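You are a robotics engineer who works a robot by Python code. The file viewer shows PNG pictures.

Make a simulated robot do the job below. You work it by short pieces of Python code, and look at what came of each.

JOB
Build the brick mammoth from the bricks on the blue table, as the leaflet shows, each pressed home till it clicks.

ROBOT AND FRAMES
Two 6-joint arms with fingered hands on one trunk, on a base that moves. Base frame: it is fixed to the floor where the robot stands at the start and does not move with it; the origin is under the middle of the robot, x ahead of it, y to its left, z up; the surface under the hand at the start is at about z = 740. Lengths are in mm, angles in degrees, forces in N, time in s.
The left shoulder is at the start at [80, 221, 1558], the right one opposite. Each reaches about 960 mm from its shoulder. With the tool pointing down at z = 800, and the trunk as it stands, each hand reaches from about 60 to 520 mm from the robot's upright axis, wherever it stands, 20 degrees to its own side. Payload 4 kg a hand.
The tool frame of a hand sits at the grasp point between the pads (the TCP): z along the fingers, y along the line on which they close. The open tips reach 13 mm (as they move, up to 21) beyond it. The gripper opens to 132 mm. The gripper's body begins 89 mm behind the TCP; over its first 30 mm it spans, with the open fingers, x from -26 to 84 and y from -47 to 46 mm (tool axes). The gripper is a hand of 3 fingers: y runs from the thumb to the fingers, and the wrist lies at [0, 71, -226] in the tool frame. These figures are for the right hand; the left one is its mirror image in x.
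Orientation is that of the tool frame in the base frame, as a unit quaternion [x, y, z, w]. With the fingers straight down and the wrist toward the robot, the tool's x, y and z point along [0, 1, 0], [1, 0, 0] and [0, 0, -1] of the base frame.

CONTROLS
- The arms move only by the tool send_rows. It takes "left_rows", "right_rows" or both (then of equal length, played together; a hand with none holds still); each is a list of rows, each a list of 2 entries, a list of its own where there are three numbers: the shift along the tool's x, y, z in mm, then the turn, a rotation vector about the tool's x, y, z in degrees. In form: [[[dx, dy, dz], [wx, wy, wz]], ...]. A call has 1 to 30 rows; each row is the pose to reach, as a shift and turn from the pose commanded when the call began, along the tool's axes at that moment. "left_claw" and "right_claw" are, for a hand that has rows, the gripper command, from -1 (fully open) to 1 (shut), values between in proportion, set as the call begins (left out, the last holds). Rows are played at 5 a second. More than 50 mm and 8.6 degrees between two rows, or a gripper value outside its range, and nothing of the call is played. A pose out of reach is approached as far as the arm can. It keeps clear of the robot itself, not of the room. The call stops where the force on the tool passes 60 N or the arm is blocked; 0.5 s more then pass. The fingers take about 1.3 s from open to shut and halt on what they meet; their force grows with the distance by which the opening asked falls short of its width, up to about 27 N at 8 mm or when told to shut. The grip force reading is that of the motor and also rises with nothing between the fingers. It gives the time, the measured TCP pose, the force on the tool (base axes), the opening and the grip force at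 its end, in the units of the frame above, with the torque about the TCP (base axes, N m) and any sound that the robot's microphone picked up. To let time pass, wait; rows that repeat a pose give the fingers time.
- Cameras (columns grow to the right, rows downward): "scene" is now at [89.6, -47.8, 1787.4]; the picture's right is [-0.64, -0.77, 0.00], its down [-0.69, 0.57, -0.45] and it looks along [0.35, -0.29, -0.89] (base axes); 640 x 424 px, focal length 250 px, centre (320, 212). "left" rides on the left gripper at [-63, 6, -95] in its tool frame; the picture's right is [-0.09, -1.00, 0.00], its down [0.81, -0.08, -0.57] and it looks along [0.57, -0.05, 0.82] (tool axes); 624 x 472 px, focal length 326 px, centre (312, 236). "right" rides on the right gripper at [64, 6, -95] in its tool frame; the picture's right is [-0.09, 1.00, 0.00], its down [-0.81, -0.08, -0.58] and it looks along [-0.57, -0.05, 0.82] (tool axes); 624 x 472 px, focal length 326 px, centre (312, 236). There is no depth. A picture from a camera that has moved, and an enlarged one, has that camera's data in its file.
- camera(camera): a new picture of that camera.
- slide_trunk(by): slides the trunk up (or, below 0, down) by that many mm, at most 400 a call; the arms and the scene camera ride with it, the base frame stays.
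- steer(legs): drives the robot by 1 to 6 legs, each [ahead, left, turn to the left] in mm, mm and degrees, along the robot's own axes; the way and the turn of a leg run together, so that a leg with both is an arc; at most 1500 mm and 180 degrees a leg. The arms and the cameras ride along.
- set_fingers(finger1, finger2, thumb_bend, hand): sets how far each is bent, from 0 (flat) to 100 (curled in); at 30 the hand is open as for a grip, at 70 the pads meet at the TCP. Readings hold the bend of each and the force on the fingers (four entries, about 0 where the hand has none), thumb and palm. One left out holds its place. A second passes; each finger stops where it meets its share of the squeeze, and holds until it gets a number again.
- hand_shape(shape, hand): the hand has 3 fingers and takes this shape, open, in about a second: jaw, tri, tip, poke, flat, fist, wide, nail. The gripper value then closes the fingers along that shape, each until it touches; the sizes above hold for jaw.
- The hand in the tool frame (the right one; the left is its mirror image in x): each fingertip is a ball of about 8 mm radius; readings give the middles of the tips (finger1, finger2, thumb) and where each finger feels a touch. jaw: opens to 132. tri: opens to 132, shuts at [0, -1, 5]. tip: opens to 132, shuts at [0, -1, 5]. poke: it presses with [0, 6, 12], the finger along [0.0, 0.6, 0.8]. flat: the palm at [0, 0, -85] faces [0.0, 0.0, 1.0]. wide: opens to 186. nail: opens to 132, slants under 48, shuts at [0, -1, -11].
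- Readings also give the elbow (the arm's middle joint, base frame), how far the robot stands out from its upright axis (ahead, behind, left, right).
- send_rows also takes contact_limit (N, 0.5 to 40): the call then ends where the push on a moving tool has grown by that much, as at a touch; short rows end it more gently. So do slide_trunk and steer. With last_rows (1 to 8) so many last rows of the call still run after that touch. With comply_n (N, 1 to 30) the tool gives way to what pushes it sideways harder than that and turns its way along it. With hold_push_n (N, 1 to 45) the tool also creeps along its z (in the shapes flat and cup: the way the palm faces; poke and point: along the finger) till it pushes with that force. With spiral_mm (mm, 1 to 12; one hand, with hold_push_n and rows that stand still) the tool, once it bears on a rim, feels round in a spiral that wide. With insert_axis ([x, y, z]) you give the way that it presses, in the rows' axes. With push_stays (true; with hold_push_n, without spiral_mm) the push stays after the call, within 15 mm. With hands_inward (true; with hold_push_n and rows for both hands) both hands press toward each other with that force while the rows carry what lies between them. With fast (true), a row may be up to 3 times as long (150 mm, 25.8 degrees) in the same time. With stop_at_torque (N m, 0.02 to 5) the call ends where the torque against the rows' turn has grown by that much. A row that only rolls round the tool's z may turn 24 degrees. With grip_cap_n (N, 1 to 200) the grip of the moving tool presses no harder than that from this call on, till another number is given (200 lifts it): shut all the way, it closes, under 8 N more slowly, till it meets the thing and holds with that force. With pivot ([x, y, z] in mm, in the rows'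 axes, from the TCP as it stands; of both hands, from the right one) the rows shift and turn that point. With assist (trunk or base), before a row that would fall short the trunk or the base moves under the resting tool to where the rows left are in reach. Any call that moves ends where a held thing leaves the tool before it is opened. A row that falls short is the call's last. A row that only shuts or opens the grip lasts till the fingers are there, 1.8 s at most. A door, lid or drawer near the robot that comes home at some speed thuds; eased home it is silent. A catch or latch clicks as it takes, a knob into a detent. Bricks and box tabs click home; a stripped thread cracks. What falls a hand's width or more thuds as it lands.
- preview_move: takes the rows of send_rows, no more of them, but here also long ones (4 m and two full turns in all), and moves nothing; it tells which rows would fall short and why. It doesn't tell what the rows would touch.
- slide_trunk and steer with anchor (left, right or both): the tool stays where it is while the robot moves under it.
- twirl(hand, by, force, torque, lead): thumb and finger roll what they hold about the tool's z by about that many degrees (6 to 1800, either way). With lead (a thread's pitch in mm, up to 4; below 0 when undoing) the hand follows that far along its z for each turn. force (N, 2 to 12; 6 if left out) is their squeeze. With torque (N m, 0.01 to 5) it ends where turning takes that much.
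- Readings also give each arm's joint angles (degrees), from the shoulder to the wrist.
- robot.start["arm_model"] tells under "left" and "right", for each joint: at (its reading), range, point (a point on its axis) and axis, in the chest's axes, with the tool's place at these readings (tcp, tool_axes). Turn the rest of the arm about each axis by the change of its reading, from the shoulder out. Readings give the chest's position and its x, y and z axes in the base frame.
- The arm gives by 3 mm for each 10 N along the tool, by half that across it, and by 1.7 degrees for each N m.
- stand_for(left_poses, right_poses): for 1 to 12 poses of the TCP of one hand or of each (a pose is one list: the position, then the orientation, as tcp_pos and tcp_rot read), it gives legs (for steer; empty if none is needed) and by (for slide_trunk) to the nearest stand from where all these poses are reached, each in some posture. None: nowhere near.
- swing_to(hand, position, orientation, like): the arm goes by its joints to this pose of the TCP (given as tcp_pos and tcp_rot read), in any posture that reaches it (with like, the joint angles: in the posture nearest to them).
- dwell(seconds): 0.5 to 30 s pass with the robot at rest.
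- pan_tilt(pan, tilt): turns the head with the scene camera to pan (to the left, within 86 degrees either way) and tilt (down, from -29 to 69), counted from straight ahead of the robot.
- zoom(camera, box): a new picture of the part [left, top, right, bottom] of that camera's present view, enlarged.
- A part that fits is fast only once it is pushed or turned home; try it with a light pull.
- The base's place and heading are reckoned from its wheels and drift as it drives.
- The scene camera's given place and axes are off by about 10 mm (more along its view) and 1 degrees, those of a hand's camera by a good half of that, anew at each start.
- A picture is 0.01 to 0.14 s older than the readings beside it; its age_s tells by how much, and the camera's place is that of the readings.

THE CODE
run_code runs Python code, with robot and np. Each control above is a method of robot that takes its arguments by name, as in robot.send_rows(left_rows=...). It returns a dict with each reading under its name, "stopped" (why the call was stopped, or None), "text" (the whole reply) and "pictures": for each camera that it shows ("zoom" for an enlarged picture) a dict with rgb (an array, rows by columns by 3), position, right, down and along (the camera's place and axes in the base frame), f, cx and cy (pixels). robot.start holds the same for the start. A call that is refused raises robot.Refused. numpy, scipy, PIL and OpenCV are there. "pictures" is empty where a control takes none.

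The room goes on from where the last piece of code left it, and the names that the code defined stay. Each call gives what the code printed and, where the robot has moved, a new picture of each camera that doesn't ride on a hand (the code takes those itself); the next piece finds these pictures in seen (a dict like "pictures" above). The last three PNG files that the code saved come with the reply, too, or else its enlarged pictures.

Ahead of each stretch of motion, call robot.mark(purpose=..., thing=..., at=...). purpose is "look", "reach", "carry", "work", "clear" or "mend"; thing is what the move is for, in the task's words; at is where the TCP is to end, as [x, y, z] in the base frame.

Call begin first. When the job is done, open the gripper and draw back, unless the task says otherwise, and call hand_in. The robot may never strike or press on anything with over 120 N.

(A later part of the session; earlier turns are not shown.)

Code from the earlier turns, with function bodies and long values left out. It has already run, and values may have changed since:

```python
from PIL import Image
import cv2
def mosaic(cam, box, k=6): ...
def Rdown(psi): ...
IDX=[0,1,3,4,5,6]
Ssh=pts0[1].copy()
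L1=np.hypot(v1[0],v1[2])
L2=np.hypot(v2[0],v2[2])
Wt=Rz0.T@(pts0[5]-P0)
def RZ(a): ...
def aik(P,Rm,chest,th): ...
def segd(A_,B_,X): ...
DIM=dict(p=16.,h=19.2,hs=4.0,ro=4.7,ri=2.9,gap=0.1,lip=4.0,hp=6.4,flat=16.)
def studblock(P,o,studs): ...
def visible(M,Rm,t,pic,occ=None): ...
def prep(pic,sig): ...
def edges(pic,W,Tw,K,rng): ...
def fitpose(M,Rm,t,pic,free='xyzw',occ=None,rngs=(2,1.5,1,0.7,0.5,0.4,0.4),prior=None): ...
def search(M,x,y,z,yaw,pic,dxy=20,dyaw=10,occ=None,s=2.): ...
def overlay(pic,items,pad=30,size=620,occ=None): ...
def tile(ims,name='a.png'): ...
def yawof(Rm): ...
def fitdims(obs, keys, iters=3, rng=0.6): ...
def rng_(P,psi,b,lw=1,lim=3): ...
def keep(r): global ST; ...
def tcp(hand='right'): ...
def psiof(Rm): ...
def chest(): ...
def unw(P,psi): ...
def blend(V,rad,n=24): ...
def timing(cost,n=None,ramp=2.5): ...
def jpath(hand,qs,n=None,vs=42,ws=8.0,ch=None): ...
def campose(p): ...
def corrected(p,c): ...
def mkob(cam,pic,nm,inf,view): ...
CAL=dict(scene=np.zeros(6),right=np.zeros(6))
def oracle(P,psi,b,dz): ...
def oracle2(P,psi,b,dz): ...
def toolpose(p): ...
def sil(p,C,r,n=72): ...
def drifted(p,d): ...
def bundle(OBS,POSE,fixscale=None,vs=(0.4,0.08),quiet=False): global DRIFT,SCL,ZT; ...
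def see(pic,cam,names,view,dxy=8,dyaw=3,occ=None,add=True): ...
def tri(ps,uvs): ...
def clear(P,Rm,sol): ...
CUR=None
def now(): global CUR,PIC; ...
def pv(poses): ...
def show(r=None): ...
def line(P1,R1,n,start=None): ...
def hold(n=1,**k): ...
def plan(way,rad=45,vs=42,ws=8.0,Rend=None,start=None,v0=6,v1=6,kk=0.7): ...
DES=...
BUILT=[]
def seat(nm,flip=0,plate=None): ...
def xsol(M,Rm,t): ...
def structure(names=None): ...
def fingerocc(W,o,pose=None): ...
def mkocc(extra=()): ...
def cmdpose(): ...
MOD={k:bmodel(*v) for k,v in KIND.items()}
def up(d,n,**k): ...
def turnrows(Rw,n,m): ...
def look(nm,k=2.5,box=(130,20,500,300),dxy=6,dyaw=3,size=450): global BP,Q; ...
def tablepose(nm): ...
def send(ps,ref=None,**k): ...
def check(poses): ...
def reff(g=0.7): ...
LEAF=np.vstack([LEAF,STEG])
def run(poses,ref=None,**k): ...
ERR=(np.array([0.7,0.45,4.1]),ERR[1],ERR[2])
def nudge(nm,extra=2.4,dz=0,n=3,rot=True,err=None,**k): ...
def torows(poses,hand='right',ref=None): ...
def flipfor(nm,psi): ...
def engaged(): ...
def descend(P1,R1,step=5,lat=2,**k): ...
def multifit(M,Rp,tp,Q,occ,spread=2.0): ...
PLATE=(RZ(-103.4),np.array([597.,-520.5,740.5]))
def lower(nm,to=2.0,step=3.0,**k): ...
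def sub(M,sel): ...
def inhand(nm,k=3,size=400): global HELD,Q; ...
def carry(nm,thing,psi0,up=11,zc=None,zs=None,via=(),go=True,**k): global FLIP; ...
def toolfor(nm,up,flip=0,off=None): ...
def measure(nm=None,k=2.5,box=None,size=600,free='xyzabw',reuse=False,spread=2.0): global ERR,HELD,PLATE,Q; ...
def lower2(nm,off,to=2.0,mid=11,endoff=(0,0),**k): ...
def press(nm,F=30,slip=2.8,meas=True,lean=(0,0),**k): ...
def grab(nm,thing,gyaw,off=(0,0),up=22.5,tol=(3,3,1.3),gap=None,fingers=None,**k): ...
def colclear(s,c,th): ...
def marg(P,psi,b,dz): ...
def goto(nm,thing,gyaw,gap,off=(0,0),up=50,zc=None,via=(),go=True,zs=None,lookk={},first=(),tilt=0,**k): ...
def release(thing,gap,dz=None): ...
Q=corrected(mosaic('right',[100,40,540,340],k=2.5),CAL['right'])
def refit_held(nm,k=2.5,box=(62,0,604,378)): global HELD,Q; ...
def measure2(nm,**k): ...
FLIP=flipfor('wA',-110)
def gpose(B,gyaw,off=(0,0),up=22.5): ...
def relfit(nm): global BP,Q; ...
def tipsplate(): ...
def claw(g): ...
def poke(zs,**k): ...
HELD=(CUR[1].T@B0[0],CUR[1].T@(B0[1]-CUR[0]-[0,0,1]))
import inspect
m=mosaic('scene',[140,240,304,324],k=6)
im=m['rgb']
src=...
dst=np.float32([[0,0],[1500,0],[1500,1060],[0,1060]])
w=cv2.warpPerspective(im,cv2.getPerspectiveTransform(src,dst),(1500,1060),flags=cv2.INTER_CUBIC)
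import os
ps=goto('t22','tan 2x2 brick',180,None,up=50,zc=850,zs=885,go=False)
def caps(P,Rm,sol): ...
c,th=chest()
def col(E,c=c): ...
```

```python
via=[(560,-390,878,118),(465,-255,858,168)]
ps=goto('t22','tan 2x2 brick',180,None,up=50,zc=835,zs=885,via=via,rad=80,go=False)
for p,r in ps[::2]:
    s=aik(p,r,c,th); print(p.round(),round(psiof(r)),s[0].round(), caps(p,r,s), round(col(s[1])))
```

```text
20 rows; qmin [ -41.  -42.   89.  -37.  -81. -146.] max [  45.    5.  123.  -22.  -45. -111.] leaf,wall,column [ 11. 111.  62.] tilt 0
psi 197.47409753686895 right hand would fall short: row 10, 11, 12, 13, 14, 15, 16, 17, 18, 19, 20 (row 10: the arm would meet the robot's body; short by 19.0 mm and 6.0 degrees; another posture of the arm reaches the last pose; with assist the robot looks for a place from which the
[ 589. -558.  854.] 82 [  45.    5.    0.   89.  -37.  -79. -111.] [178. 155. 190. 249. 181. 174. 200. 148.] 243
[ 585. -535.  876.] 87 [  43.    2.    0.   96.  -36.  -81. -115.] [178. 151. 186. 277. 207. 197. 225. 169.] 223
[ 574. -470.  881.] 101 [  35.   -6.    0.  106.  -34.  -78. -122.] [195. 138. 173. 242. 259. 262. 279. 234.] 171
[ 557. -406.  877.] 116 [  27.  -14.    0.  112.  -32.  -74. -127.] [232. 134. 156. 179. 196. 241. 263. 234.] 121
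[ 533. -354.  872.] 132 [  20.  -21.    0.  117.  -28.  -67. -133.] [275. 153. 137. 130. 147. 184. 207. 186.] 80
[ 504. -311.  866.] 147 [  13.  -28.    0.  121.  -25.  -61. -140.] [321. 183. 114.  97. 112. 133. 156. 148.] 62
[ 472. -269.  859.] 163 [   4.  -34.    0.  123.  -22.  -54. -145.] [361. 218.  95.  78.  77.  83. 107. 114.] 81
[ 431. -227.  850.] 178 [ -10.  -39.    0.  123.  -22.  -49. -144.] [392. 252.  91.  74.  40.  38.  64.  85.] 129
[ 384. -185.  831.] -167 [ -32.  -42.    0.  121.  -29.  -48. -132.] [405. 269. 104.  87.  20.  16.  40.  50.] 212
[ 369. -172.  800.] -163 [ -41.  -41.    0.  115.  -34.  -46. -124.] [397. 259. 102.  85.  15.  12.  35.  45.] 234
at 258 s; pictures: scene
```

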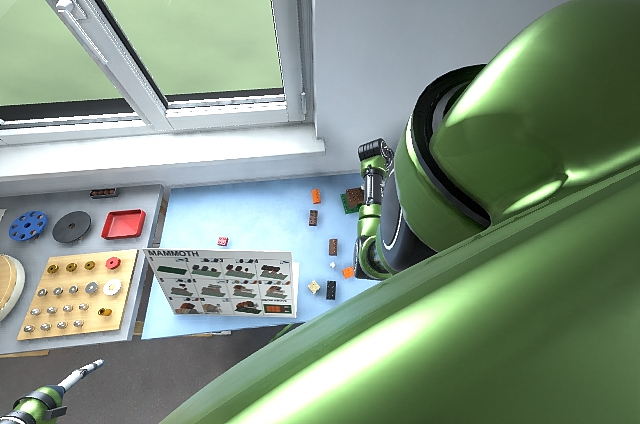

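```python
via=[(575,-370,878,105),(480,-245,858,152)]
ps=goto('t22','tan 2x2 brick',180,None,up=50,zc=835,zs=885,via=via,rad=80,go=False)
for p,r in ps[::2]:
    s=aik(p,r,c,th); print(p.round(),round(psiof(r)),s[0].round(), caps(p,r,s), round(col(s[1])))
```

```text
21 rows; qmin [ -41.  -41.   89.  -37.  -84. -130.] max [  45.    5.  122.  -30.  -45. -110.] leaf,wall,column [ 11. 110.  88.] tilt 0
psi 197.47409753686895 every row is in reach
[ 589. -558.  854.] 82 [  45.    5.    0.   89.  -37.  -79. -110.] [178. 155. 190. 249. 181. 174. 200. 148.] 243
[ 587. -535.  876.] 85 [  43.    3.    0.   96.  -37.  -82. -113.] [177. 151. 186. 277. 207. 198. 225. 170.] 228
[ 582. -465.  882.] 93 [  34.   -4.    0.  104.  -37.  -84. -114.] [187. 134. 169. 246. 263. 267. 291. 238.] 186
[ 569. -386.  877.] 106 [  22.  -11.    0.  110.  -37.  -83. -114.] [218. 119. 142. 170. 187. 229. 241. 223.] 141
[ 542. -329.  871.] 121 [  12.  -18.    0.  115.  -35.  -77. -117.] [263. 135. 115. 110. 127. 165. 188. 167.] 102
[ 511. -287.  865.] 136 [   4.  -25.    0.  118.  -34.  -71. -121.] [309. 166.  88.  71.  87. 114. 137. 126.] 88
[ 478. -251.  858.] 152 [  -5.  -31.    0.  121.  -32.  -64. -125.] [349. 201.  70.  53.  55.  68.  92.  93.] 106
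[ 442. -221.  850.] 167 [ -14.  -36.    0.  122.  -31.  -58. -128.] [378. 233.  74.  57.  31.  32.  58.  71.] 140
[ 405. -196.  841.] -177 [ -26.  -40.    0.  122.  -30.  -53. -130.] [398. 259.  92.  75.  18.  16.  40.  59.] 187
[ 373. -175.  814.] -165 [ -39.  -41.    0.  118.  -32.  -48. -126.] [400. 263. 104.  87.  16.  12.  36.  44.] 230
[ 368. -172.  790.] -163 [ -41.  -40.    0.  113.  -34.  -45. -123.] [394. 256.  99.  82.  14.  11.  34.  48.] 233
at 258 s; pictures: scene
```

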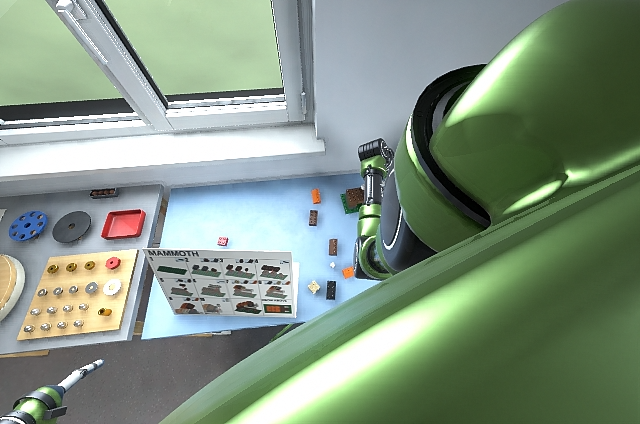

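```python
ps=goto('t22','tan 2x2 brick',180,None,up=50,zc=835,zs=885,via=via,rad=80)
Image.fromarray(PIC['rgb']).save('r.png')
```

```text
21 rows; qmin [ -41.  -41.   89.  -37.  -84. -130.] max [  45.    5.  122.  -30.  -45. -110.] leaf,wall,column [ 11. 110.  88.] tilt 0
t 262.5 psi -162.4 F [0.3, -1.0, 0.6] Tq [-0.02, 0.0, 0.02] gap 54.7 grip 0.0 q [-45, -41, 0, 113, -36, -47, -120] chz 1461.4 stop None 
   at [ 365.19 -172.26  790.59] miss [-2.77 -0.45  0.49] [-0.28 -0.02  0.14] e0 [-0.2  1.3  0.1]
t22 [ 366.78 -172.16  742.47] yaw 17.33 d [-1.2 -0.4] 0.79 0.058 262
at 262 s; pictures: scene, a.png, r.png
```

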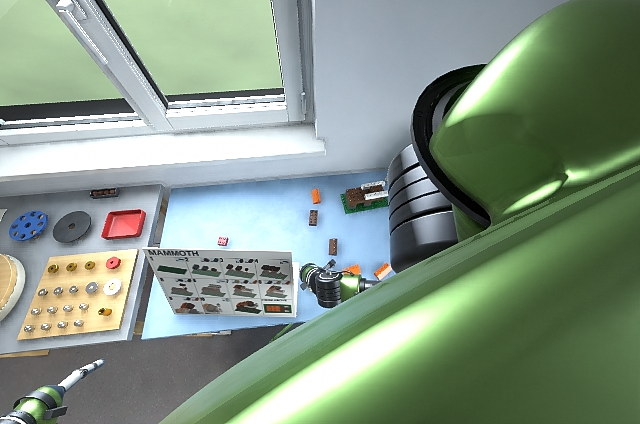

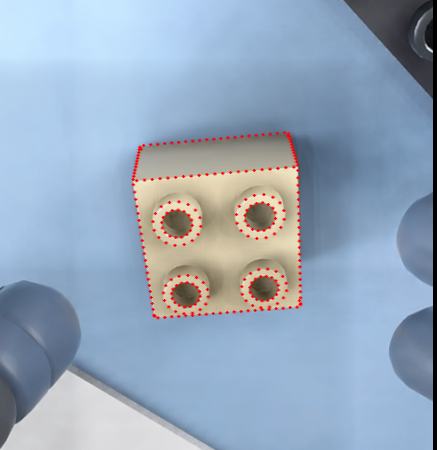

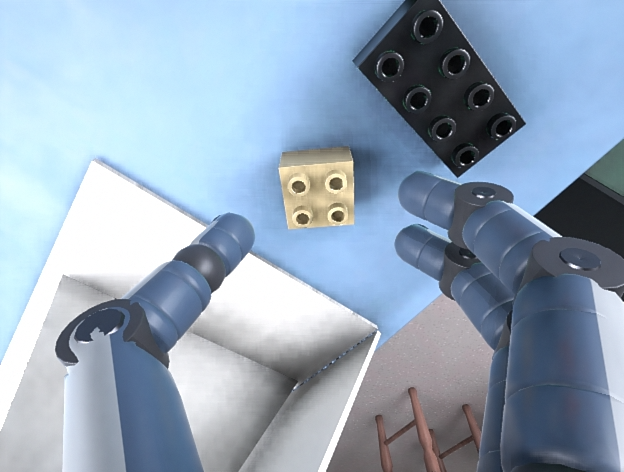

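```python
print(grab('t22','tan 2x2 brick',180,up=23.0,gap=46,tol=(1.5,3,0.8)))
```

```text
t 264.2 psi -162.4 F [0.4, -0.1, 0.4] Tq [-0.02, 0.03, 0.01] gap 46.5 grip 0.1 q [-44, -39, 0, 108, -38, -43, -117] chz 1461.4 stop None 
   at [ 366.64 -171.47  764.3 ] miss [-0.13  0.69 -1.16] [ 0.06 -0.28  0.16] e0 [-2.3  0.6  1.5]
   to go (tool axes) [ 0.55 -0.22  1.23] 0.81 [[11.6, 30.4, 5.1], [-11.8, 29.9, 5.3], [0.4, -32.1, 4.3]]
t 265.6 psi -163.0 F [-0.3, 0.5, -0.7] Tq [0.0, 0.02, 0.01] gap 46.5 grip 0.0 q [-43, -39, 0, 108, -38, -43, -117] chz 1461.4 stop None 
   at [ 367.55 -173.43  763.57] miss [ 0.53 -1.5   0.5 ] [ 0.2  -0.2  -0.28] e0 [-1.  1.  0.]
   to go (tool axes) [-0.5   0.96 -0.51] 0.79 [[11.6, 30.4, 5.1], [-11.8, 29.9, 5.3], [0.4, -32.1, 4.3]]
t 267.1 psi -163.0 F [0.1, 0.3, 0.2] Tq [0.02, 0.04, -0.01] gap 29.3 grip 26.8 q [-43, -39, 0, 108, -38, -43, -117] chz 1461.4 stop None 
   at [ 367.73 -173.26  763.36] tips [[11.6, 23.0, 4.8], [-11.6, 22.8, 5.3], [0.1, -20.1, 2.1]] ff [11.9, 12.7, 0.0, 0.0, 24.7, 0.0] [[11.3, 18.3, 4.4], [-11.2, 17.3, 5.5], [-0.1, -14.3, 3.6]]
held [-0.2  0.9 21.3] tilt [-0.27  3.57] yaw -89.38 0.76 0.048 233
   tips in brick [[-20.9, -12.1, 17.8], [-21.0, 11.1, 17.4], [22.2, -0.1, 17.9]]
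0.76
at 267 s; pictures: scene, a.png
```

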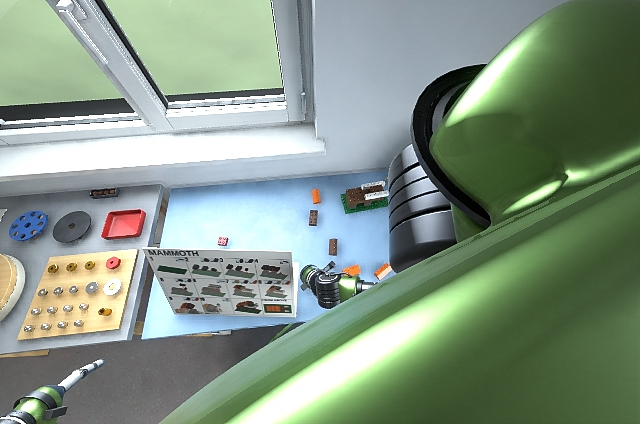

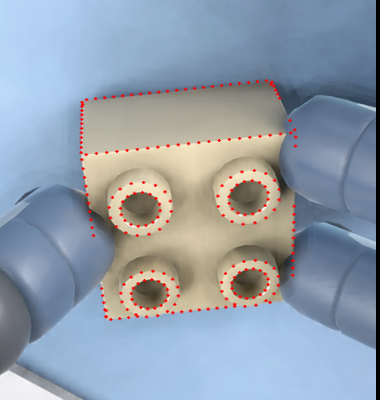

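```python
print(DIM)
OFF=np.array([-2.5,0,0.])
via=[(480,-245,858,152),(575,-370,885,105)]
ps=carry('t22','tan 2x2 brick',76,up=29,zs=825,zc=885,via=via,rad=70)
if ps is not None:
    for p,r in ps[::2]:
        s=aik(p,r,c,th); print(p.round(),round(psiof(r)),s[0].round(), caps(p,r,s), round(col(s[1])))
```

```text
{'p': 16.0, 'h': 19.2, 'hs': 4.17, 'ro': 4.6, 'ri': 2.93, 'gap': 0.27, 'lip': 6.4, 'hp': 6.4, 'flat': 16.0}
21 rows; qmin [ -40.  -41.   89.  -36.  -89. -130.] max [  41.    6.  122.  -29.  -42. -104.] leaf,wall,column [ 13. 100.  85.] tilt 4
t 272.5 psi 76.8 F [0.4, 0.4, 0.6] Tq [0.02, 0.0, -0.01] gap 29.5 grip 27.1 q [41, 6, 0, 89, -35, -86, -104] chz 1461.5 stop None 
   at [ 609.88 -518.55  853.43] miss [ 3.44  1.9  -1.93] [-0.06  0.2   0.2 ] e0 [ 0.6  0.1 -0.1]
held [-0.48  0.69 21.45] tilt [-0.25  1.34] yaw -89.60 0.73 0.058 226
plate [ 606.88 -521.35  740.83] d [ 0.69 -0.95 -0.33] yaw -103.90 tilt [ 0.18 -0.18] 0.67 0.087 2447
>>> brick vs seat (u,v,up) [-5.68  2.28 27.24] lean [2.12 0.23] yaw 0.37
at 273 s; pictures: scene, a.png
```

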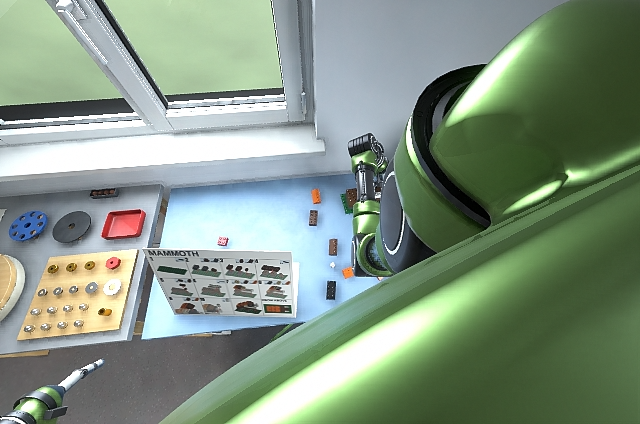

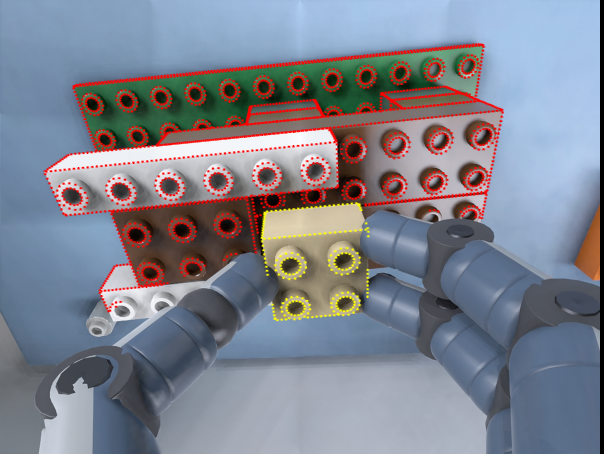

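```python
robot.mark(purpose='carry',thing='tan 2x2 brick',at=list(toolfor('t22',15,FLIP,(-0.3,0))[0]))
r=run([toolfor('t22',z,FLIP,(-2,0)) for z in (25.5,23,21)],contact_limit=3); measure('t22')
```

```text
t 273.7 psi 76.2 F [0.2, -0.3, -0.6] Tq [-0.01, 0.02, -0.03] gap 29.9 grip 26.7 q [40, 5, 0, 88, -38, -86, -102] chz 1461.5 stop None 
   at [ 606.55 -520.97  846.39] miss [-0.32 -0.21 -0.86] [ 0.06  0.1  -0.21] e0 [ 2.5 -0.1 -1.5]
held [-0.59  0.6  21.44] tilt [-0.01  0.17] yaw -89.52 0.67 0.062 221
plate [ 606.52 -521.51  740.  ] d [-0.36 -0.16 -0.82] yaw -103.95 tilt [ 0.05 -0.26] 0.66 0.085 2256
>>> brick vs seat (u,v,up) [-2.06  0.28 20.96] lean [ 1.1  -0.02] yaw -0.24
at 274 s; pictures: scene, a.png
```

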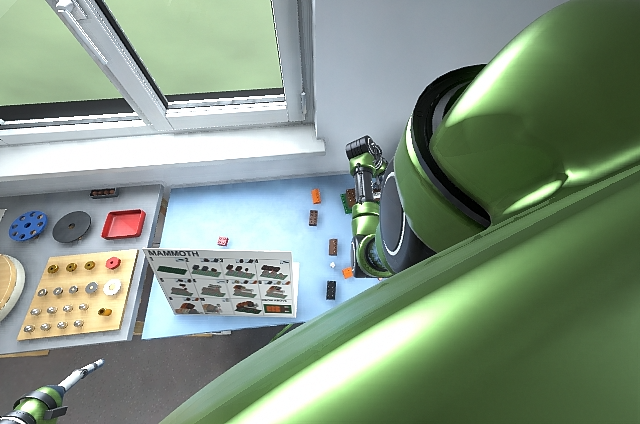

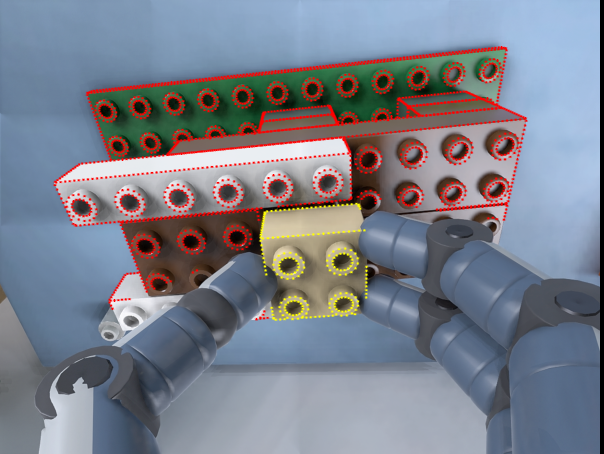

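```python
r=run([toolfor('t22',z,FLIP,o) for z,o in ((20,(-1.8,-0.1)),(18.3,(-1.6,-0.1)),(16.8,(-1.2,0)),(15.5,(-0.6,0)))],contact_limit=3); measure('t22'); print(tipsplate())
```

```text
t 275.1 psi 76.8 F [0.9, -0.5, 0.4] Tq [-0.02, 0.01, 0.04] gap 29.9 grip 26.8 q [39, 5, 0, 88, -39, -85, -101] chz 1461.4 stop stopped in row 4 (right hand): the force on the tool changed by as much as was asked; the commanded pose now lies on the row's line, as far along as the tool got ["stopped in row 4 (right hand): the force on the tool changed by as much as was asked; the commanded pose now lies on the row's line, as far along as the tool got"]
   at [ 607.12 -520.69  843.91] miss [1.09 1.2  2.96] [-0.23 -0.26  0.34] e0 [ 0.7 -0.3  0.1]
held [-1.03  0.76 21.17] tilt [1.41 0.14] yaw -89.60 0.74 0.061 227
plate [ 606.79 -521.43  739.96] d [ 0.27  0.08 -0.04] yaw -103.87 tilt [ 0.09 -0.1 ] 0.64 0.084 2256
>>> brick vs seat (u,v,up) [-1.78  1.08 18.78] lean [ 0.05 -1.73] yaw 0.35
[[-21.8, -12.3, 100.5], [-22.5, 11.6, 100.0], [19.7, 0.6, 101.1]]
at 275 s; pictures: scene, a.png
```

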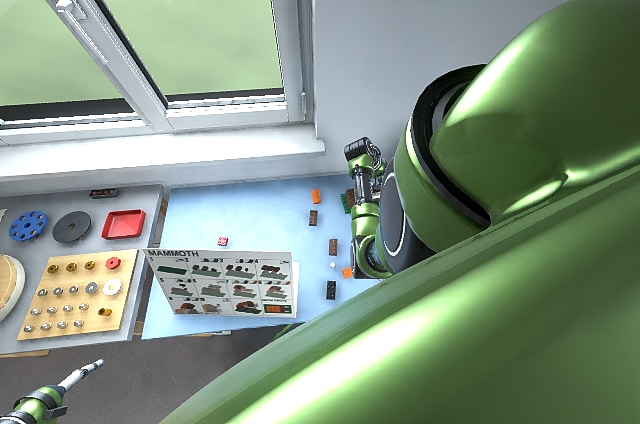

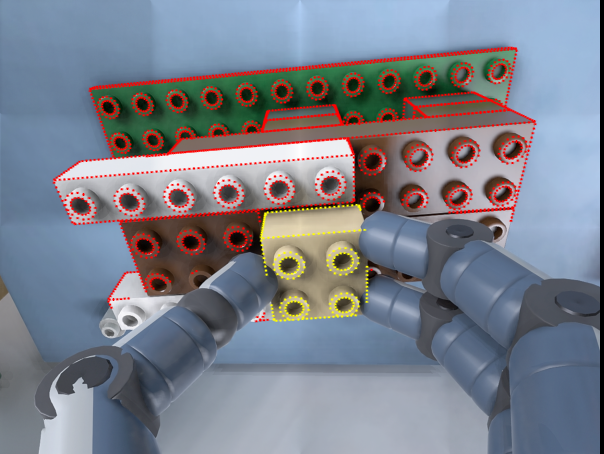

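```python
def rel(ds,rv=(0,0,0),g=0.0,**k):
    """rows as shifts in plate axes from the commanded pose"""
    Rp=PLATE[0]; e=Rp.T@((CUR[0]+tcp()[0])/2-cmdpose()); print('   e',e.round(2)); n=len(ds)
    rows=[[(CUR[1].T@Rp@(np.array(d,float)+g*e*[1,1,0])).round(3).tolist(),(CUR[1].T@Rp@np.array(rv,float)*min(1,2*(i+1)/n)).round(3).tolist()] for i,d in enumerate(ds)]
    r=keep(robot.send_rows(right_rows=rows,**k)); now(); show(); return r
print(PLATE[0].T@((CUR[0]+tcp()[0])/2-cmdpose()))
r=rel([(0.3,-1.2,0),(0.6,-1.9,-0.3),(0.8,-1.9,-1.5),(1.2,-1.7,-2.8),(1.5,-1.5,-3.8)],rv=(0,0,-0.3),g=0.6,contact_limit=3); measure('t22'); print(tipsplate())
```

```text
[ 0.07 -0.31 -0.6 ]
   e [ 0.07 -0.31 -0.6 ]
t 276.4 psi 76.3 F [0.2, 1.1, 1.6] Tq [-0.03, 0.01, -0.03] gap 29.9 grip 27.2 q [40, 5, 0, 88, -39, -84, -100] chz 1461.5 stop None 
held [-0.72  0.81 21.25] tilt [0.5  0.07] yaw -89.59 0.75 0.062 225
plate [ 604.82 -520.52  741.15] d [-1.97  0.91  1.19] yaw -104.23 tilt [ 0.2  -0.21] 0.66 0.086 2241
>>> brick vs seat (u,v,up) [-0.79  0.21 15.88] lean [ 0.07 -0.75] yaw 0.07
[[-20.8, -12.8, 97.7], [-21.4, 11.1, 97.1], [20.8, -0.0, 98.3]]
at 276 s; pictures: scene, a.png
```

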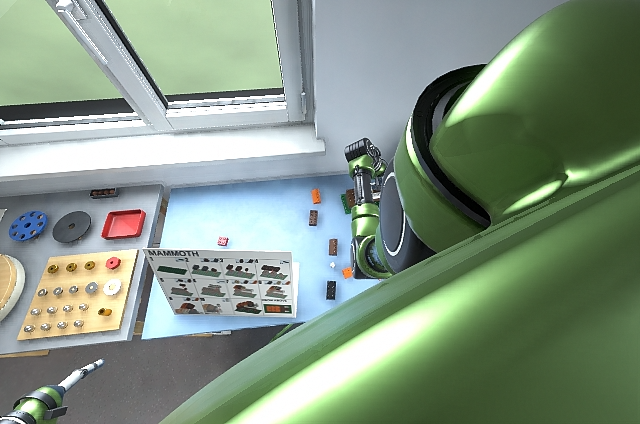

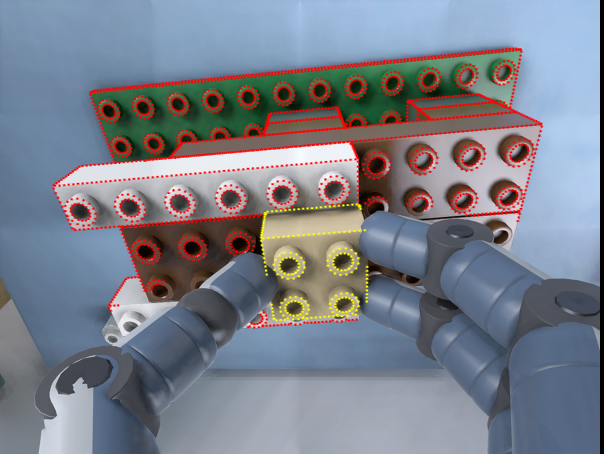

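```python
r=rel([(0.6,0,-0.7),(1.2,0,-1.5),(1.2,0,-2.4)],contact_limit=3); measure('t22'); print(tipsplate())
```

```text
e [-0.97 -0.3   0.95]
t 277.7 psi 76.3 F [-0.2, 1.5, 1.1] Tq [-0.01, 0.04, -0.01] gap 30.5 grip 26.6 q [40, 5, 0, 87, -39, -84, -100] chz 1461.4 stop stopped in row 3 (right hand): the force on the tool changed by as much as was asked; the commanded pose now lies on the row's line, as far along as the tool got ["stopped in row 3 (right hand): the force on the tool changed by as much as was asked; the commanded pose now lies on the row's line, as far along as the tool got"]
held [-0.57  0.96 21.12] tilt [0.23 0.36] yaw -89.69 0.72 0.064 231
plate [ 606.05 -521.76  739.76] d [ 1.23 -1.24 -1.4 ] yaw -104.20 tilt [ 0.11 -0.18] 0.64 0.087 2241
>>> brick vs seat (u,v,up) [-0.21  0.35 15.79] lean [-0.31 -0.45] yaw 0.14
[[-21.4, -12.1, 97.3], [-21.4, 11.5, 96.7], [21.5, 0.3, 98.1]]
at 278 s; pictures: scene, a.png
```

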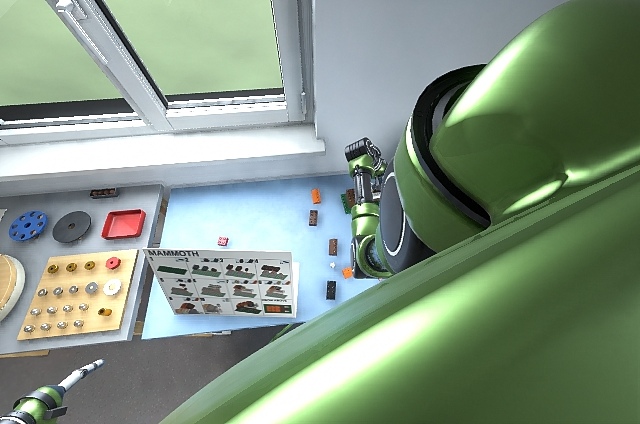

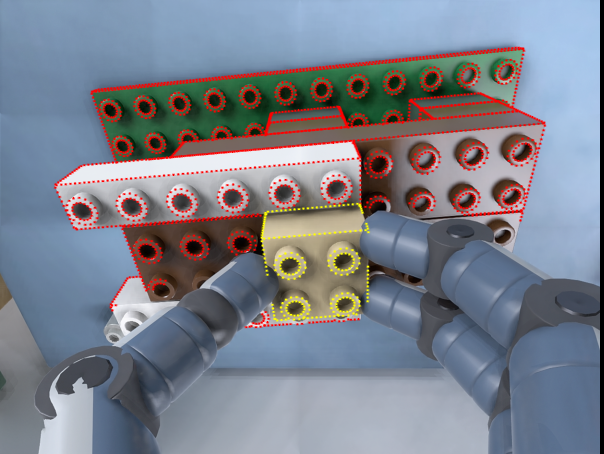

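```python
release('tan 2x2 brick',37)
def freefit(nm,ups=(4,8,12),us=(0,-2,-4),flip=None,size=500,k=3):
    global Q,ERR,PLATE,HELD
    Q=corrected(mosaic('right',[62,0,562,378],k=k),CAL['right']); best=None; M=structure()
    Rs,ts=seat(nm,FLIP if flip is None else flip)
    Rp,tp,inf=multifit(M,*PLATE,Q,mkocc([(MOD[nm],Rs,ts+[0,0,4])]),2.0); Rp,tp,inf=fitpose(M,Rp,tp,Q,free='xyzabw',occ=mkocc([(MOD[nm],Rs,ts+[0,0,4])]),rngs=(.7,.5,.4,.4))
    print('plate',tp.round(2),'d',(tp-PLATE[1]).round(2),'yaw %.2f'%yawof(Rp),inf['inl']); PLATE=(Rp,tp); Rs,ts=seat(nm,FLIP if flip is None else flip); occ=mkocc([(M,Rp,tp)])
    for z in ups:
        for u in us:
            o=fitpose(MOD[nm],Rs,ts+Rp@[u,0,z],Q,free='xyzab' if nm[0]=='r' else 'xyzabw',occ=occ,rngs=(2.5,2,1.5,1,0.7,0.5,0.4,0.4))
            if best is None or o[2]['inl']*o[2]['n']>best[2]['inl']*best[2]['n']: best=o
    Rm,t,inf=best; Rr=Rp.T@Rm; yw=(yawof(Rr)-DES[nm][3]+45)%90-45; ERR=(Rp.T@(t-ts),Rr[:2,2]*57.3,yw)
    print('>>> brick vs seat (u,v,up)',ERR[0].round(2),'lean',ERR[1].round(2),'yaw %.2f'%yw,inf['inl'],inf['n'])
    tile([overlay(Q,[(MOD[nm],Rm,t)],size=size,pad=150,occ=occ)]); return Rm,t
freefit('t22'); print(tipsplate())
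```

```text
t 278.8 psi 76.3 F [0.5, 0.9, 1.4] Tq [-0.02, 0.03, 0.02] gap 35.3 grip 0.0 q [40, 5, 0, 88, -39, -84, -100] chz 1461.5 stop None 
   ff [0.1, 0.0, 0.0, 0.1, 1.4, 0.0]
plate [ 604.81 -521.65  740.05] d [-1.23  0.11  0.3 ] yaw -104.13 0.63
>>> brick vs seat (u,v,up) [ 0.08  0.02 15.27] lean [-1.04 -0.74] yaw 0.16 0.87 222
[[-23.5, -14.1, 95.8], [-23.9, 10.6, 97.2], [24.3, -0.0, 98.1]]
at 279 s; pictures: scene, a.png
```

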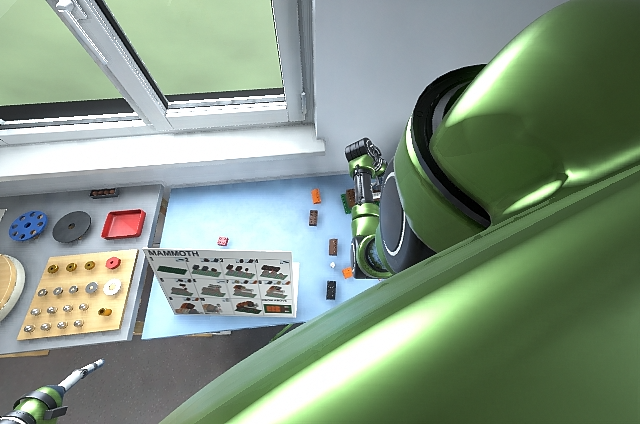

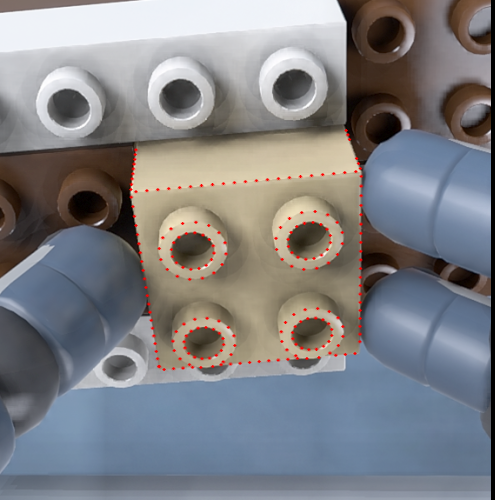

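```python
release('tan 2x2 brick',42)
freefit('t22',ups=(4,8,12,15)); print(tipsplate())
```

```text
t 279.8 psi 76.3 F [1.5, 0.1, -0.1] Tq [-0.03, 0.02, 0.01] gap 41.2 grip 0.0 q [40, 5, 0, 88, -39, -84, -100] chz 1461.5 stop None 
   ff [0.0, 0.0, 0.0, 0.0, 0.0, 0.0]
plate [ 604.89 -521.74  740.21] d [ 0.08 -0.09  0.15] yaw -104.14 0.64
>>> brick vs seat (u,v,up) [-0.05 -0.38  3.97] lean [0.63 0.73] yaw 0.15 0.93 214
[[-27.7, -13.0, 95.5], [-26.9, 10.9, 95.6], [30.5, -0.7, 96.7]]
at 280 s; pictures: scene, a.png
```

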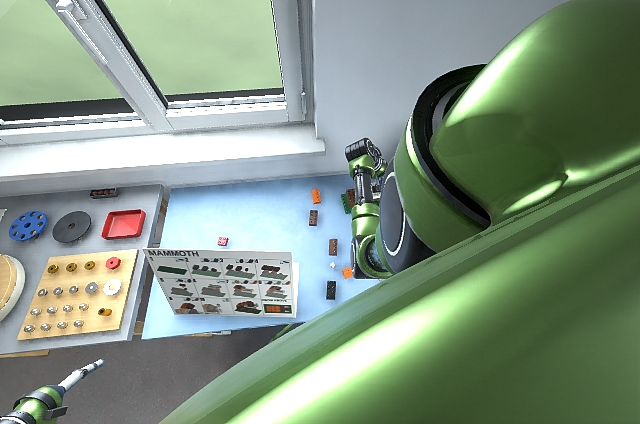

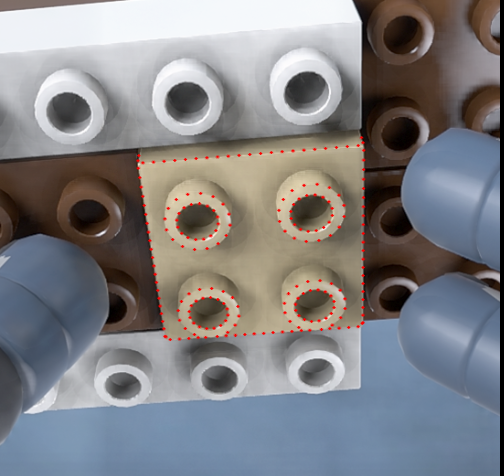

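```python
robot.mark(purpose='work',thing='tan 2x2 brick',at=list(CUR[0]+[0,0,2]))
r=rel([(-0.5,0.5,5),(-1.0,0.7,9)]); print(tipsplate())
hold(right_claw=1); print(tipsplate())
freefit('t22',ups=(4,),us=(0,))
```

```text
e [-0.18 -0.62 -0.48]
t 280.6 psi 76.3 F [0.5, -0.3, 0.7] Tq [-0.01, 0.01, -0.01] gap 41.1 grip 0.0 q [40, 5, 0, 89, -39, -86, -101] chz 1461.5 stop None 
[[-26.7, -11.3, 101.8], [-27.1, 12.1, 102.9], [31.4, 1.0, 104.5]]
t 282.7 psi 76.3 F [0.4, 0.5, 0.2] Tq [-0.02, -0.02, -0.01] gap 0.0 grip 27.6 q [40, 5, 0, 89, -39, -86, -101] chz 1461.5 stop None 
   at [ 605.67 -524.34  848.52] tips [[12.2, 1.1, 4.5], [-11.6, 1.8, 2.9], [-0.3, -2.4, 0.9]] ff [0.0, 0.0, 0.0, 0.0, 0.1, 0.0] None
[[1.1, -11.1, 103.8], [0.3, 12.7, 105.5], [4.6, 1.4, 107.4]]
plate [ 605.04 -523.24  739.31] d [ 0.15 -1.5  -0.9 ] yaw -104.18 0.66
>>> brick vs seat (u,v,up) [ 0.86 -5.88  2.81] lean [-1.69  8.91] yaw -0.84 0.82 68
at 283 s; pictures: scene, a.png
```

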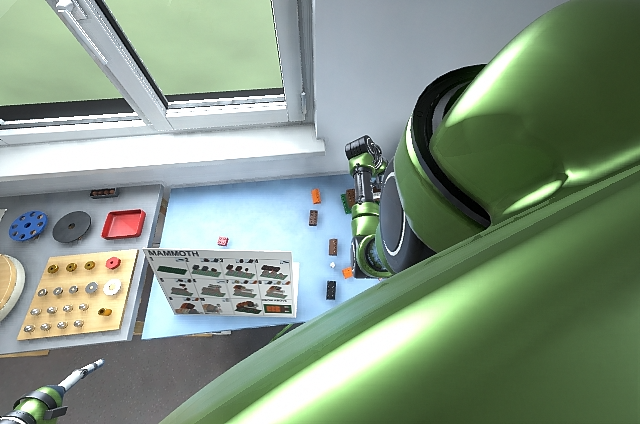

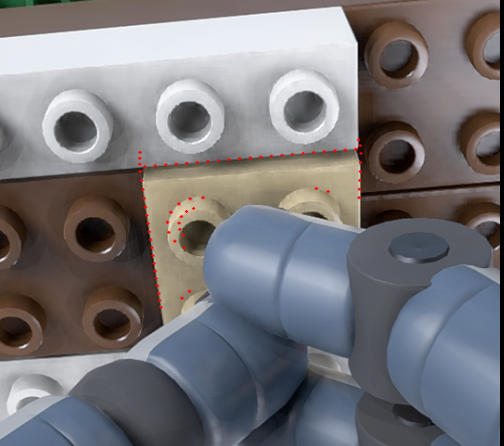

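```python
r=keep(robot.send_rows(right_rows=[[[0,0,2.0],[0,0,0]]]*6,hold_push_n=20)); now(); show(); print(tipsplate(),r['right_finger forces'],r.get('right_touch'))
measure(None)
```

```text
t 284.1 psi 76.3 F [-1.9, 2.6, 17.8] Tq [0.09, 0.09, 0.0] gap 0.0 grip 27.2 q [40, 5, 0, 86, -39, -84, -99] chz 1461.0 stop None ['heard: click']
[[-0.6, -11.2, 95.1], [0.0, 12.6, 94.0], [-0.2, 1.2, 96.2]] [0.0, 0.0, 0.1, 0.0, 0.0, 0.0] None
plate [ 605.22 -522.    740.26] d [0.18 1.24 0.95] yaw -104.11 tilt [ 0.18 -0.12] 0.6 0.086 2677
at 284 s; pictures: scene, a.png
```

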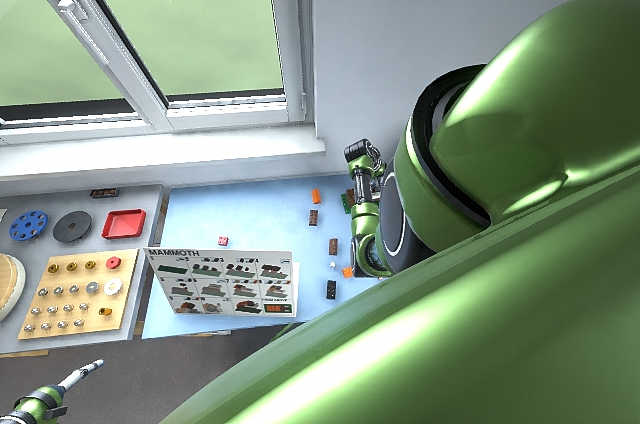

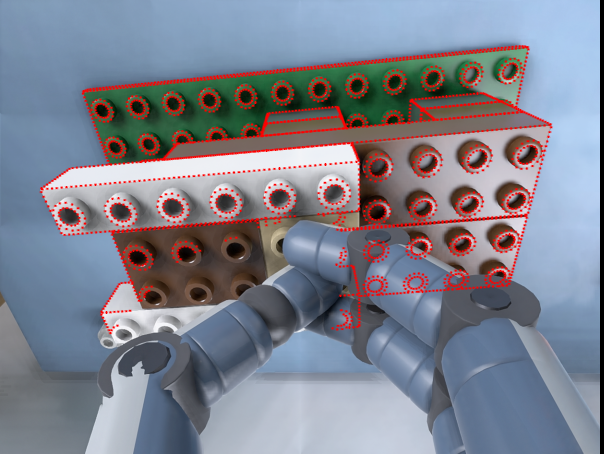

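```python
BUILT.append('t22')
am=robot.start['arm_model']['right']
print({k:(v if k!='joints' else [j['range'] for j in v]) for k,v in am.items()} if isinstance(am,dict) else am)
c,th=chest()
def tab(P,psis,dzs=(-97,-50,0,30)):
    for psi in psis:
        for dz in dzs:
            cc=np.array([c[0],c[1],1558+dz]); s=aik(P,Rdown(psi),cc,th)
            print('  ',np.round(P),psi,dz,None if s is None else (s[0].round()[IDX],np.round(clear(P,Rdown(psi),s)),round(col(s[1],cc))))
for nm in ('b24A','oC','oA'):
    Pz=seat(nm)[1]+[0,0,18]; print(nm); tab(Pz,(166,-14),(-97,-30,30))
print('pick b24A'); tab(np.array([620,-287,758.]),(150.2,-29.8))
```

```text
{'at': [34.36, 28.98, 0.0, 53.93, -23.66, -115.47, -38.33], 'range': [[-107.0, 107.0], [-66.0, 124.0], [0.0, 0.0], [2.0, 147.0], [-164.0, 164.0], [-115.0, 115.0], [-172.0, 172.0]], 'point': [[74.7, -217.9, 104.4], [75.0, -218.1, 0.8], [120.3, -249.0, -97.4], [253.4, -339.9, -308.1], [339.3, -398.6, -358.9], [529.9, -528.9, -386.8], [485.2, -529.1, -440.6]], 'axis': [[0.0032, -0.0018, -1.0], [-0.5644, -0.8255, -0.0004], [0.0, 0.0, 0.0], [-0.5644, -0.8255, -0.0004], [0.8196, -0.5603, -0.1199], [-0.4773, -0.7834, 0.3981], [-0.6386, -0.0019, -0.7695]], 'slides': [False, False, False, False, False, False, False], 'tcp': [460.5, -529.5, -612.8], 'tool_axes': [[0.0, 1.0, -0.0025], [1.0, 0.0, 0.0054], [0.0054, -0.0025, -1.0]]}
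b24A
   [ 613. -491.  822.] 166 -97 (array([ 48.,  -3.,  93.,  16., -52., 155.]), array([152.,  88.]), 193)
   [ 613. -491.  822.] 166 -30 (array([ 48.,  -0.,  79.,  19., -41., 151.]), array([174.,  88.]), 207)
   [ 613. -491.  822.] 166 30 (array([ 48.,   4.,  63.,  25., -30., 143.]), array([200.,  88.]), 235)
   [ 613. -491.  822.] -14 -97 (array([  42.,   20.,   64.,  -11., -123.,  -16.]), array([167.,  27.]), 334)
   [ 613. -491.  822.] -14 -30 (array([  42.,   25.,   44.,   -9., -108.,  -14.]), array([222.,  27.]), 364)
   [ 613. -491.  822.] -14 30 None
oC
   [ 613. -491.  841.] 166 -97 (array([ 48.,  -3.,  96.,  15., -55., 156.]), array([154.,  88.]), 192)
   [ 613. -491.  841.] 166 -30 (array([ 48.,  -1.,  83.,  18., -44., 152.]), array([176.,  88.]), 202)
   [ 613. -491.  841.] 166 30 (array([ 48.,   2.,  68.,  22., -34., 146.]), array([201.,  88.]), 224)
   [ 613. -491.  841.] -14 -97 (array([  42.,   19.,   68.,  -11., -126.,  -17.]), array([165.,  27.]), 330)
   [ 613. -491.  841.] -14 -30 (array([  42.,   23.,   51.,  -10., -113.,  -14.]), array([215.,  27.]), 352)
   [ 613. -491.  841.] -14 30 None
oA
   [ 606. -522.  861.] 166 -97 (array([ 52.,  -1.,  97.,  18., -60., 152.]), array([162.,  85.]), 202)
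   [ 606. -522.  861.] 166 -30 (array([ 52.,  -0.,  85.,  20., -49., 148.]), array([171.,  85.]), 208)
   [ 606. -522.  861.] 166 30 (array([ 52.,   3.,  71.,  24., -39., 142.]), array([171.,  85.]), 227)
   [ 606. -522.  861.] -14 -97 (array([  46.,   20.,   70.,  -14., -128.,  -22.]), array([177.,  24.]), 336)
   [ 606. -522.  861.] -14 -30 (array([  46.,   23.,   54.,  -12., -115.,  -19.]), array([213.,  24.]), 352)
   [ 606. -522.  861.] -14 30 (array([ 46.,  32.,  28., -11., -98., -15.]), array([213.,  24.]), 401)
pick b24A
   [ 620. -287.  758.] 150.2 -97 (array([  10.,   -8.,   87.,  -29.,  -48., -132.]), array([ 72., 116.]), 163)
   [ 620. -287.  758.] 150.2 -50 (array([  10.,   -5.,   75.,  -34.,  -41., -126.]), array([ 77., 116.]), 180)
   [ 620. -287.  758.] 150.2 0 (array([  10.,   -0.,   61.,  -42.,  -33., -116.]), array([ 83., 116.]), 209)
   [ 620. -287.  758.] 150.2 30 (array([  10.,    4.,   49.,  -51.,  -28., -105.]), array([ 88., 116.]), 235)
   [ 620. -287.  758.] -29.8 -97 (array([  21.,   13.,   63.,   16., -112.,   25.]), array([90., 30.]), 292)
   [ 620. -287.  758.] -29.8 -50 (array([  21.,   17.,   48.,   15., -102.,   22.]), array([114.,  30.]), 320)
   [ 620. -287.  758.] -29.8 0 None
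   [ 620. -287.  758.] -29.8 30 None
at 284 s; pictures: none, as the robot has not moved
```

```python
OFF=np.zeros(3)
robot.mark(purpose='clear',thing='tan 2x2 brick',at=list(CUR[0]+[0,0,55]))
keep(robot.slide_trunk(by=55)); now(); show()
ps=goto('b24A','brown 2x4 brick',0,84,off=(0,-1.7),up=48,zc=835,zs=0,via=[(CUR[0][0],CUR[0][1]+60,CUR[0][2],40)],rad=60)
```

```text
t 285.4 psi 76.3 F [-0.5, -0.1, -0.8] Tq [0.02, 0.02, 0.01] gap 0.0 grip 27.4 q [40, 5, 0, 85, -39, -82, -99] chz 1516.7 stop None 
16 rows; qmin [  20.    2.   56.  -40. -112.  -93.] max [ 38.  14.  87.  16. -86.  23.] leaf,wall,column [111.  40. 221.] tilt 15
t 289.3 psi -29.6 F [-1.4, 0.8, 0.0] Tq [0.03, 0.04, 0.0] gap 84.2 grip 0.0 q [21, 13, 0, 58, 16, -108, 23] chz 1516.3 stop None 
   at [ 617.3  -289.07  789.37] miss [-2.44 -0.57  1.27] [0.15 0.17 0.24] e0 [-0.2 -0.5 -1.2]
b24A [ 618.9  -286.55  740.87] yaw -29.75 d [-1.7  0.5] 0.79 0.066 450
at 289 s; pictures: scene, a.png
```

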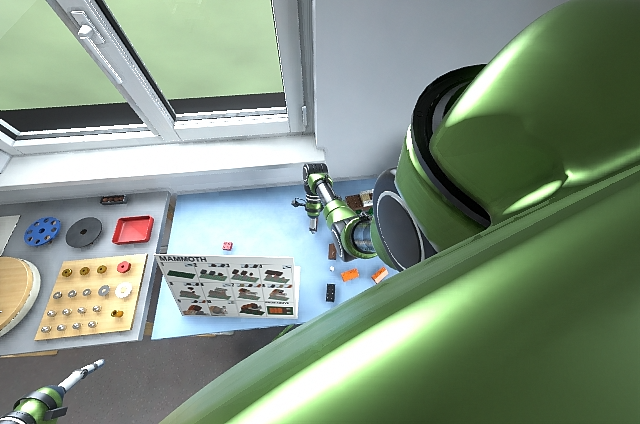

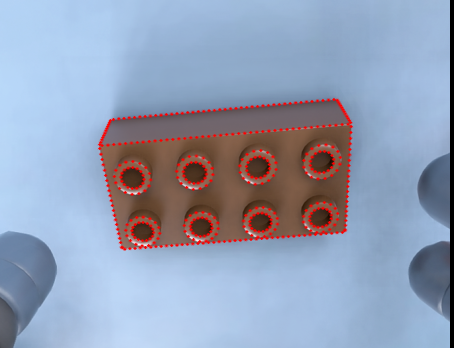

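```python
relfit.wide=True
print(grab('b24A','brown 2x4 brick',0,off=(0,-1.7),up=18.5,tol=(1.0,3,1.5)))
```

```text
t 291.2 psi -30.0 F [0.1, -0.2, 0.3] Tq [0.01, -0.02, 0.01] gap 84.2 grip 0.1 q [20, 16, 0, 48, 15, -101, 22] chz 1516.3 stop None 
   at [ 618.09 -289.12  758.48] miss [ 0.04 -1.09 -0.89] [-0.3   0.16 -0.23] e0 [-2.2 -0.6  1.6]
   to go (tool axes) [ 1.29  0.38 -0.03] 0.78 [[11.9, 49.4, 6.3], [-12.3, 50.4, 4.7], [-0.2, -50.9, 4.4]]
t 291.7 psi -30.0 F [0.4, -0.7, 0.5] Tq [0.04, 0.0, -0.01] gap 84.2 grip 0.1 q [20, 17, 0, 47, 16, -101, 22] chz 1516.3 stop None 
   at [ 617.01 -287.33  757.04] miss [-2.05  0.86 -1.46] [ 0.01 -0.07 -0.13] e0 [-0.6 -1.4 -0.5]
   to go (tool axes) [-0.03  0.19 -0.84] 0.75 [[11.9, 49.4, 6.3], [-12.3, 50.4, 4.7], [-0.2, -50.9, 4.4]]
t 293.4 psi -30.0 F [-0.3, 0.9, -0.3] Tq [-0.05, -0.02, 0.01] gap 57.6 grip 27.0 q [20, 17, 0, 47, 16, -101, 22] chz 1516.3 stop None 
   at [ 617.3  -287.28  757.12] tips [[11.9, 38.2, 5.2], [-12.2, 37.0, 4.5], [0.1, -36.0, 3.6]] ff [12.6, 12.7, 0.0, 0.0, 25.4, 0.0] [[11.3, 32.7, 5.4], [-12.5, 32.8, 4.9], [0.1, -30.9, 3.5]]
held [ 1.28  1.28 16.96] tilt [0.15 1.02] yaw 89.97 0.75 0.049 436
   tips in brick [[36.7, 10.6, 12.4], [35.5, -13.5, 13.1], [-37.5, -1.2, 12.7]]
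0.75
at 293 s; pictures: scene, a.png
```

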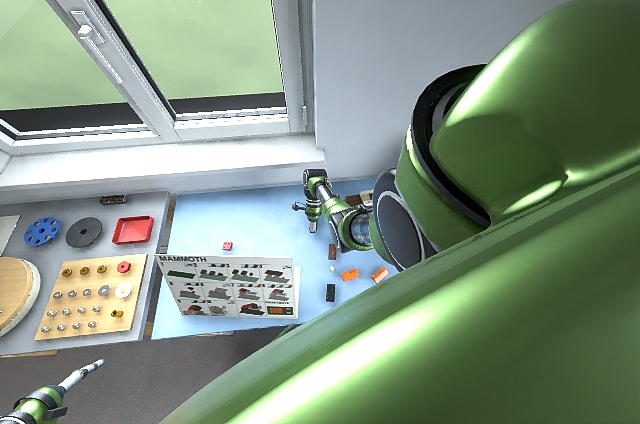

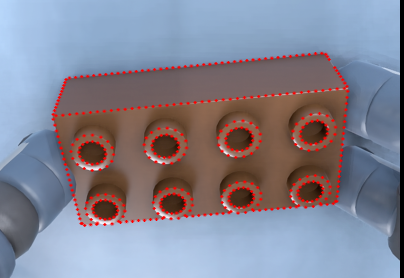

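```python
OFF=np.array([-6.,0,0])
ps=carry('b24A','brown 2x4 brick',166,up=13,zs=830,zc=880,via=[(600,-390,870,-100)],rad=50)
```

```text
25 rows; qmin [  21.   -3.   51.   15. -112.   22.] max [ 47.  15.  92.  39. -46. 156.] leaf,wall,column [113.  39. 192.] tilt 3
t 298.9 psi 165.8 F [0.0, -0.2, 0.7] Tq [0.0, 0.02, -0.01] gap 57.5 grip 26.8 q [46, -2, 0, 85, 15, -47, 156] chz 1516.3 stop None 
   at [ 618.22 -485.17  833.95] miss [ 1.59 -0.74 -0.28] [-0.05  0.03  0.03] e0 [-0.5  0.  -0.7]
held [ 1.39  1.41 16.97] tilt [-0.   1.1] yaw 89.96 0.73 0.082 435
plate [ 604.87 -522.21  740.04] d [-0.35 -0.22 -0.22] yaw -104.06 tilt [0.02 0.01] 0.82 0.07 730
>>> brick vs seat (u,v,up) [-5.73  2.15 12.99] lean [-0.12  0.12] yaw -0.01
at 299 s; pictures: scene, a.png
```

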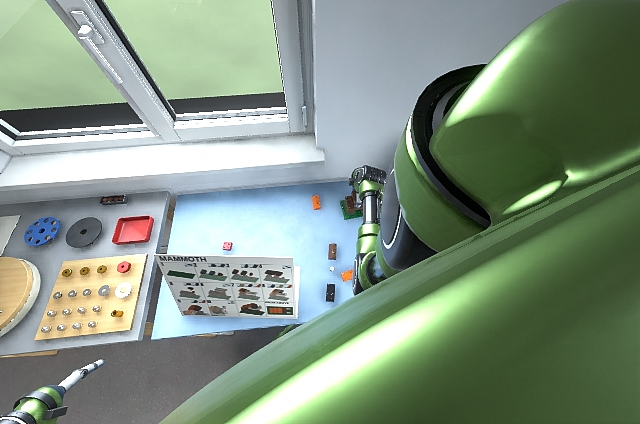

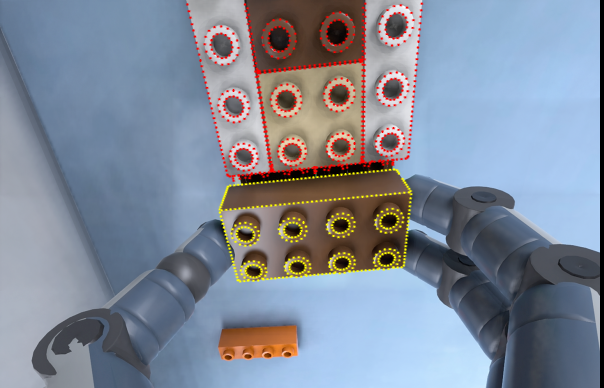

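```python
OFF=np.zeros(3)
r=run([toolfor('b24A',z,FLIP,o) for z,o in ((11,(-3,0)),(9,(-0.8,0)),(7.5,(0,0)),(6,(0,0)),(4,(0,0)),(2.2,(0,0)))],contact_limit=5); measure('b24A'); print(engaged())
```

```text
t 300.5 psi 165.8 F [-0.2, -0.1, 3.0] Tq [0.0, 0.04, 0.0] gap 57.5 grip 27.1 q [47, -1, 0, 83, 16, -45, 154] chz 1516.1 stop None 
   at [ 615.11 -489.37  824.45] miss [0.41 0.86 1.28] [-0.09  0.14  0.  ] e0 [ 0.7 -0.2 -0.5]
held [ 1.4   1.43 16.7 ] tilt [0.11 1.07] yaw 90.01 0.71 0.079 435
plate [ 605.2  -521.6   740.42] d [0.33 0.62 0.39] yaw -104.07 tilt [-0.    0.04] 0.87 0.063 872
>>> brick vs seat (u,v,up) [-0.19 -0.    3.38] lean [0.02 0.17] yaw -0.04
True
at 301 s; pictures: scene, a.png
```

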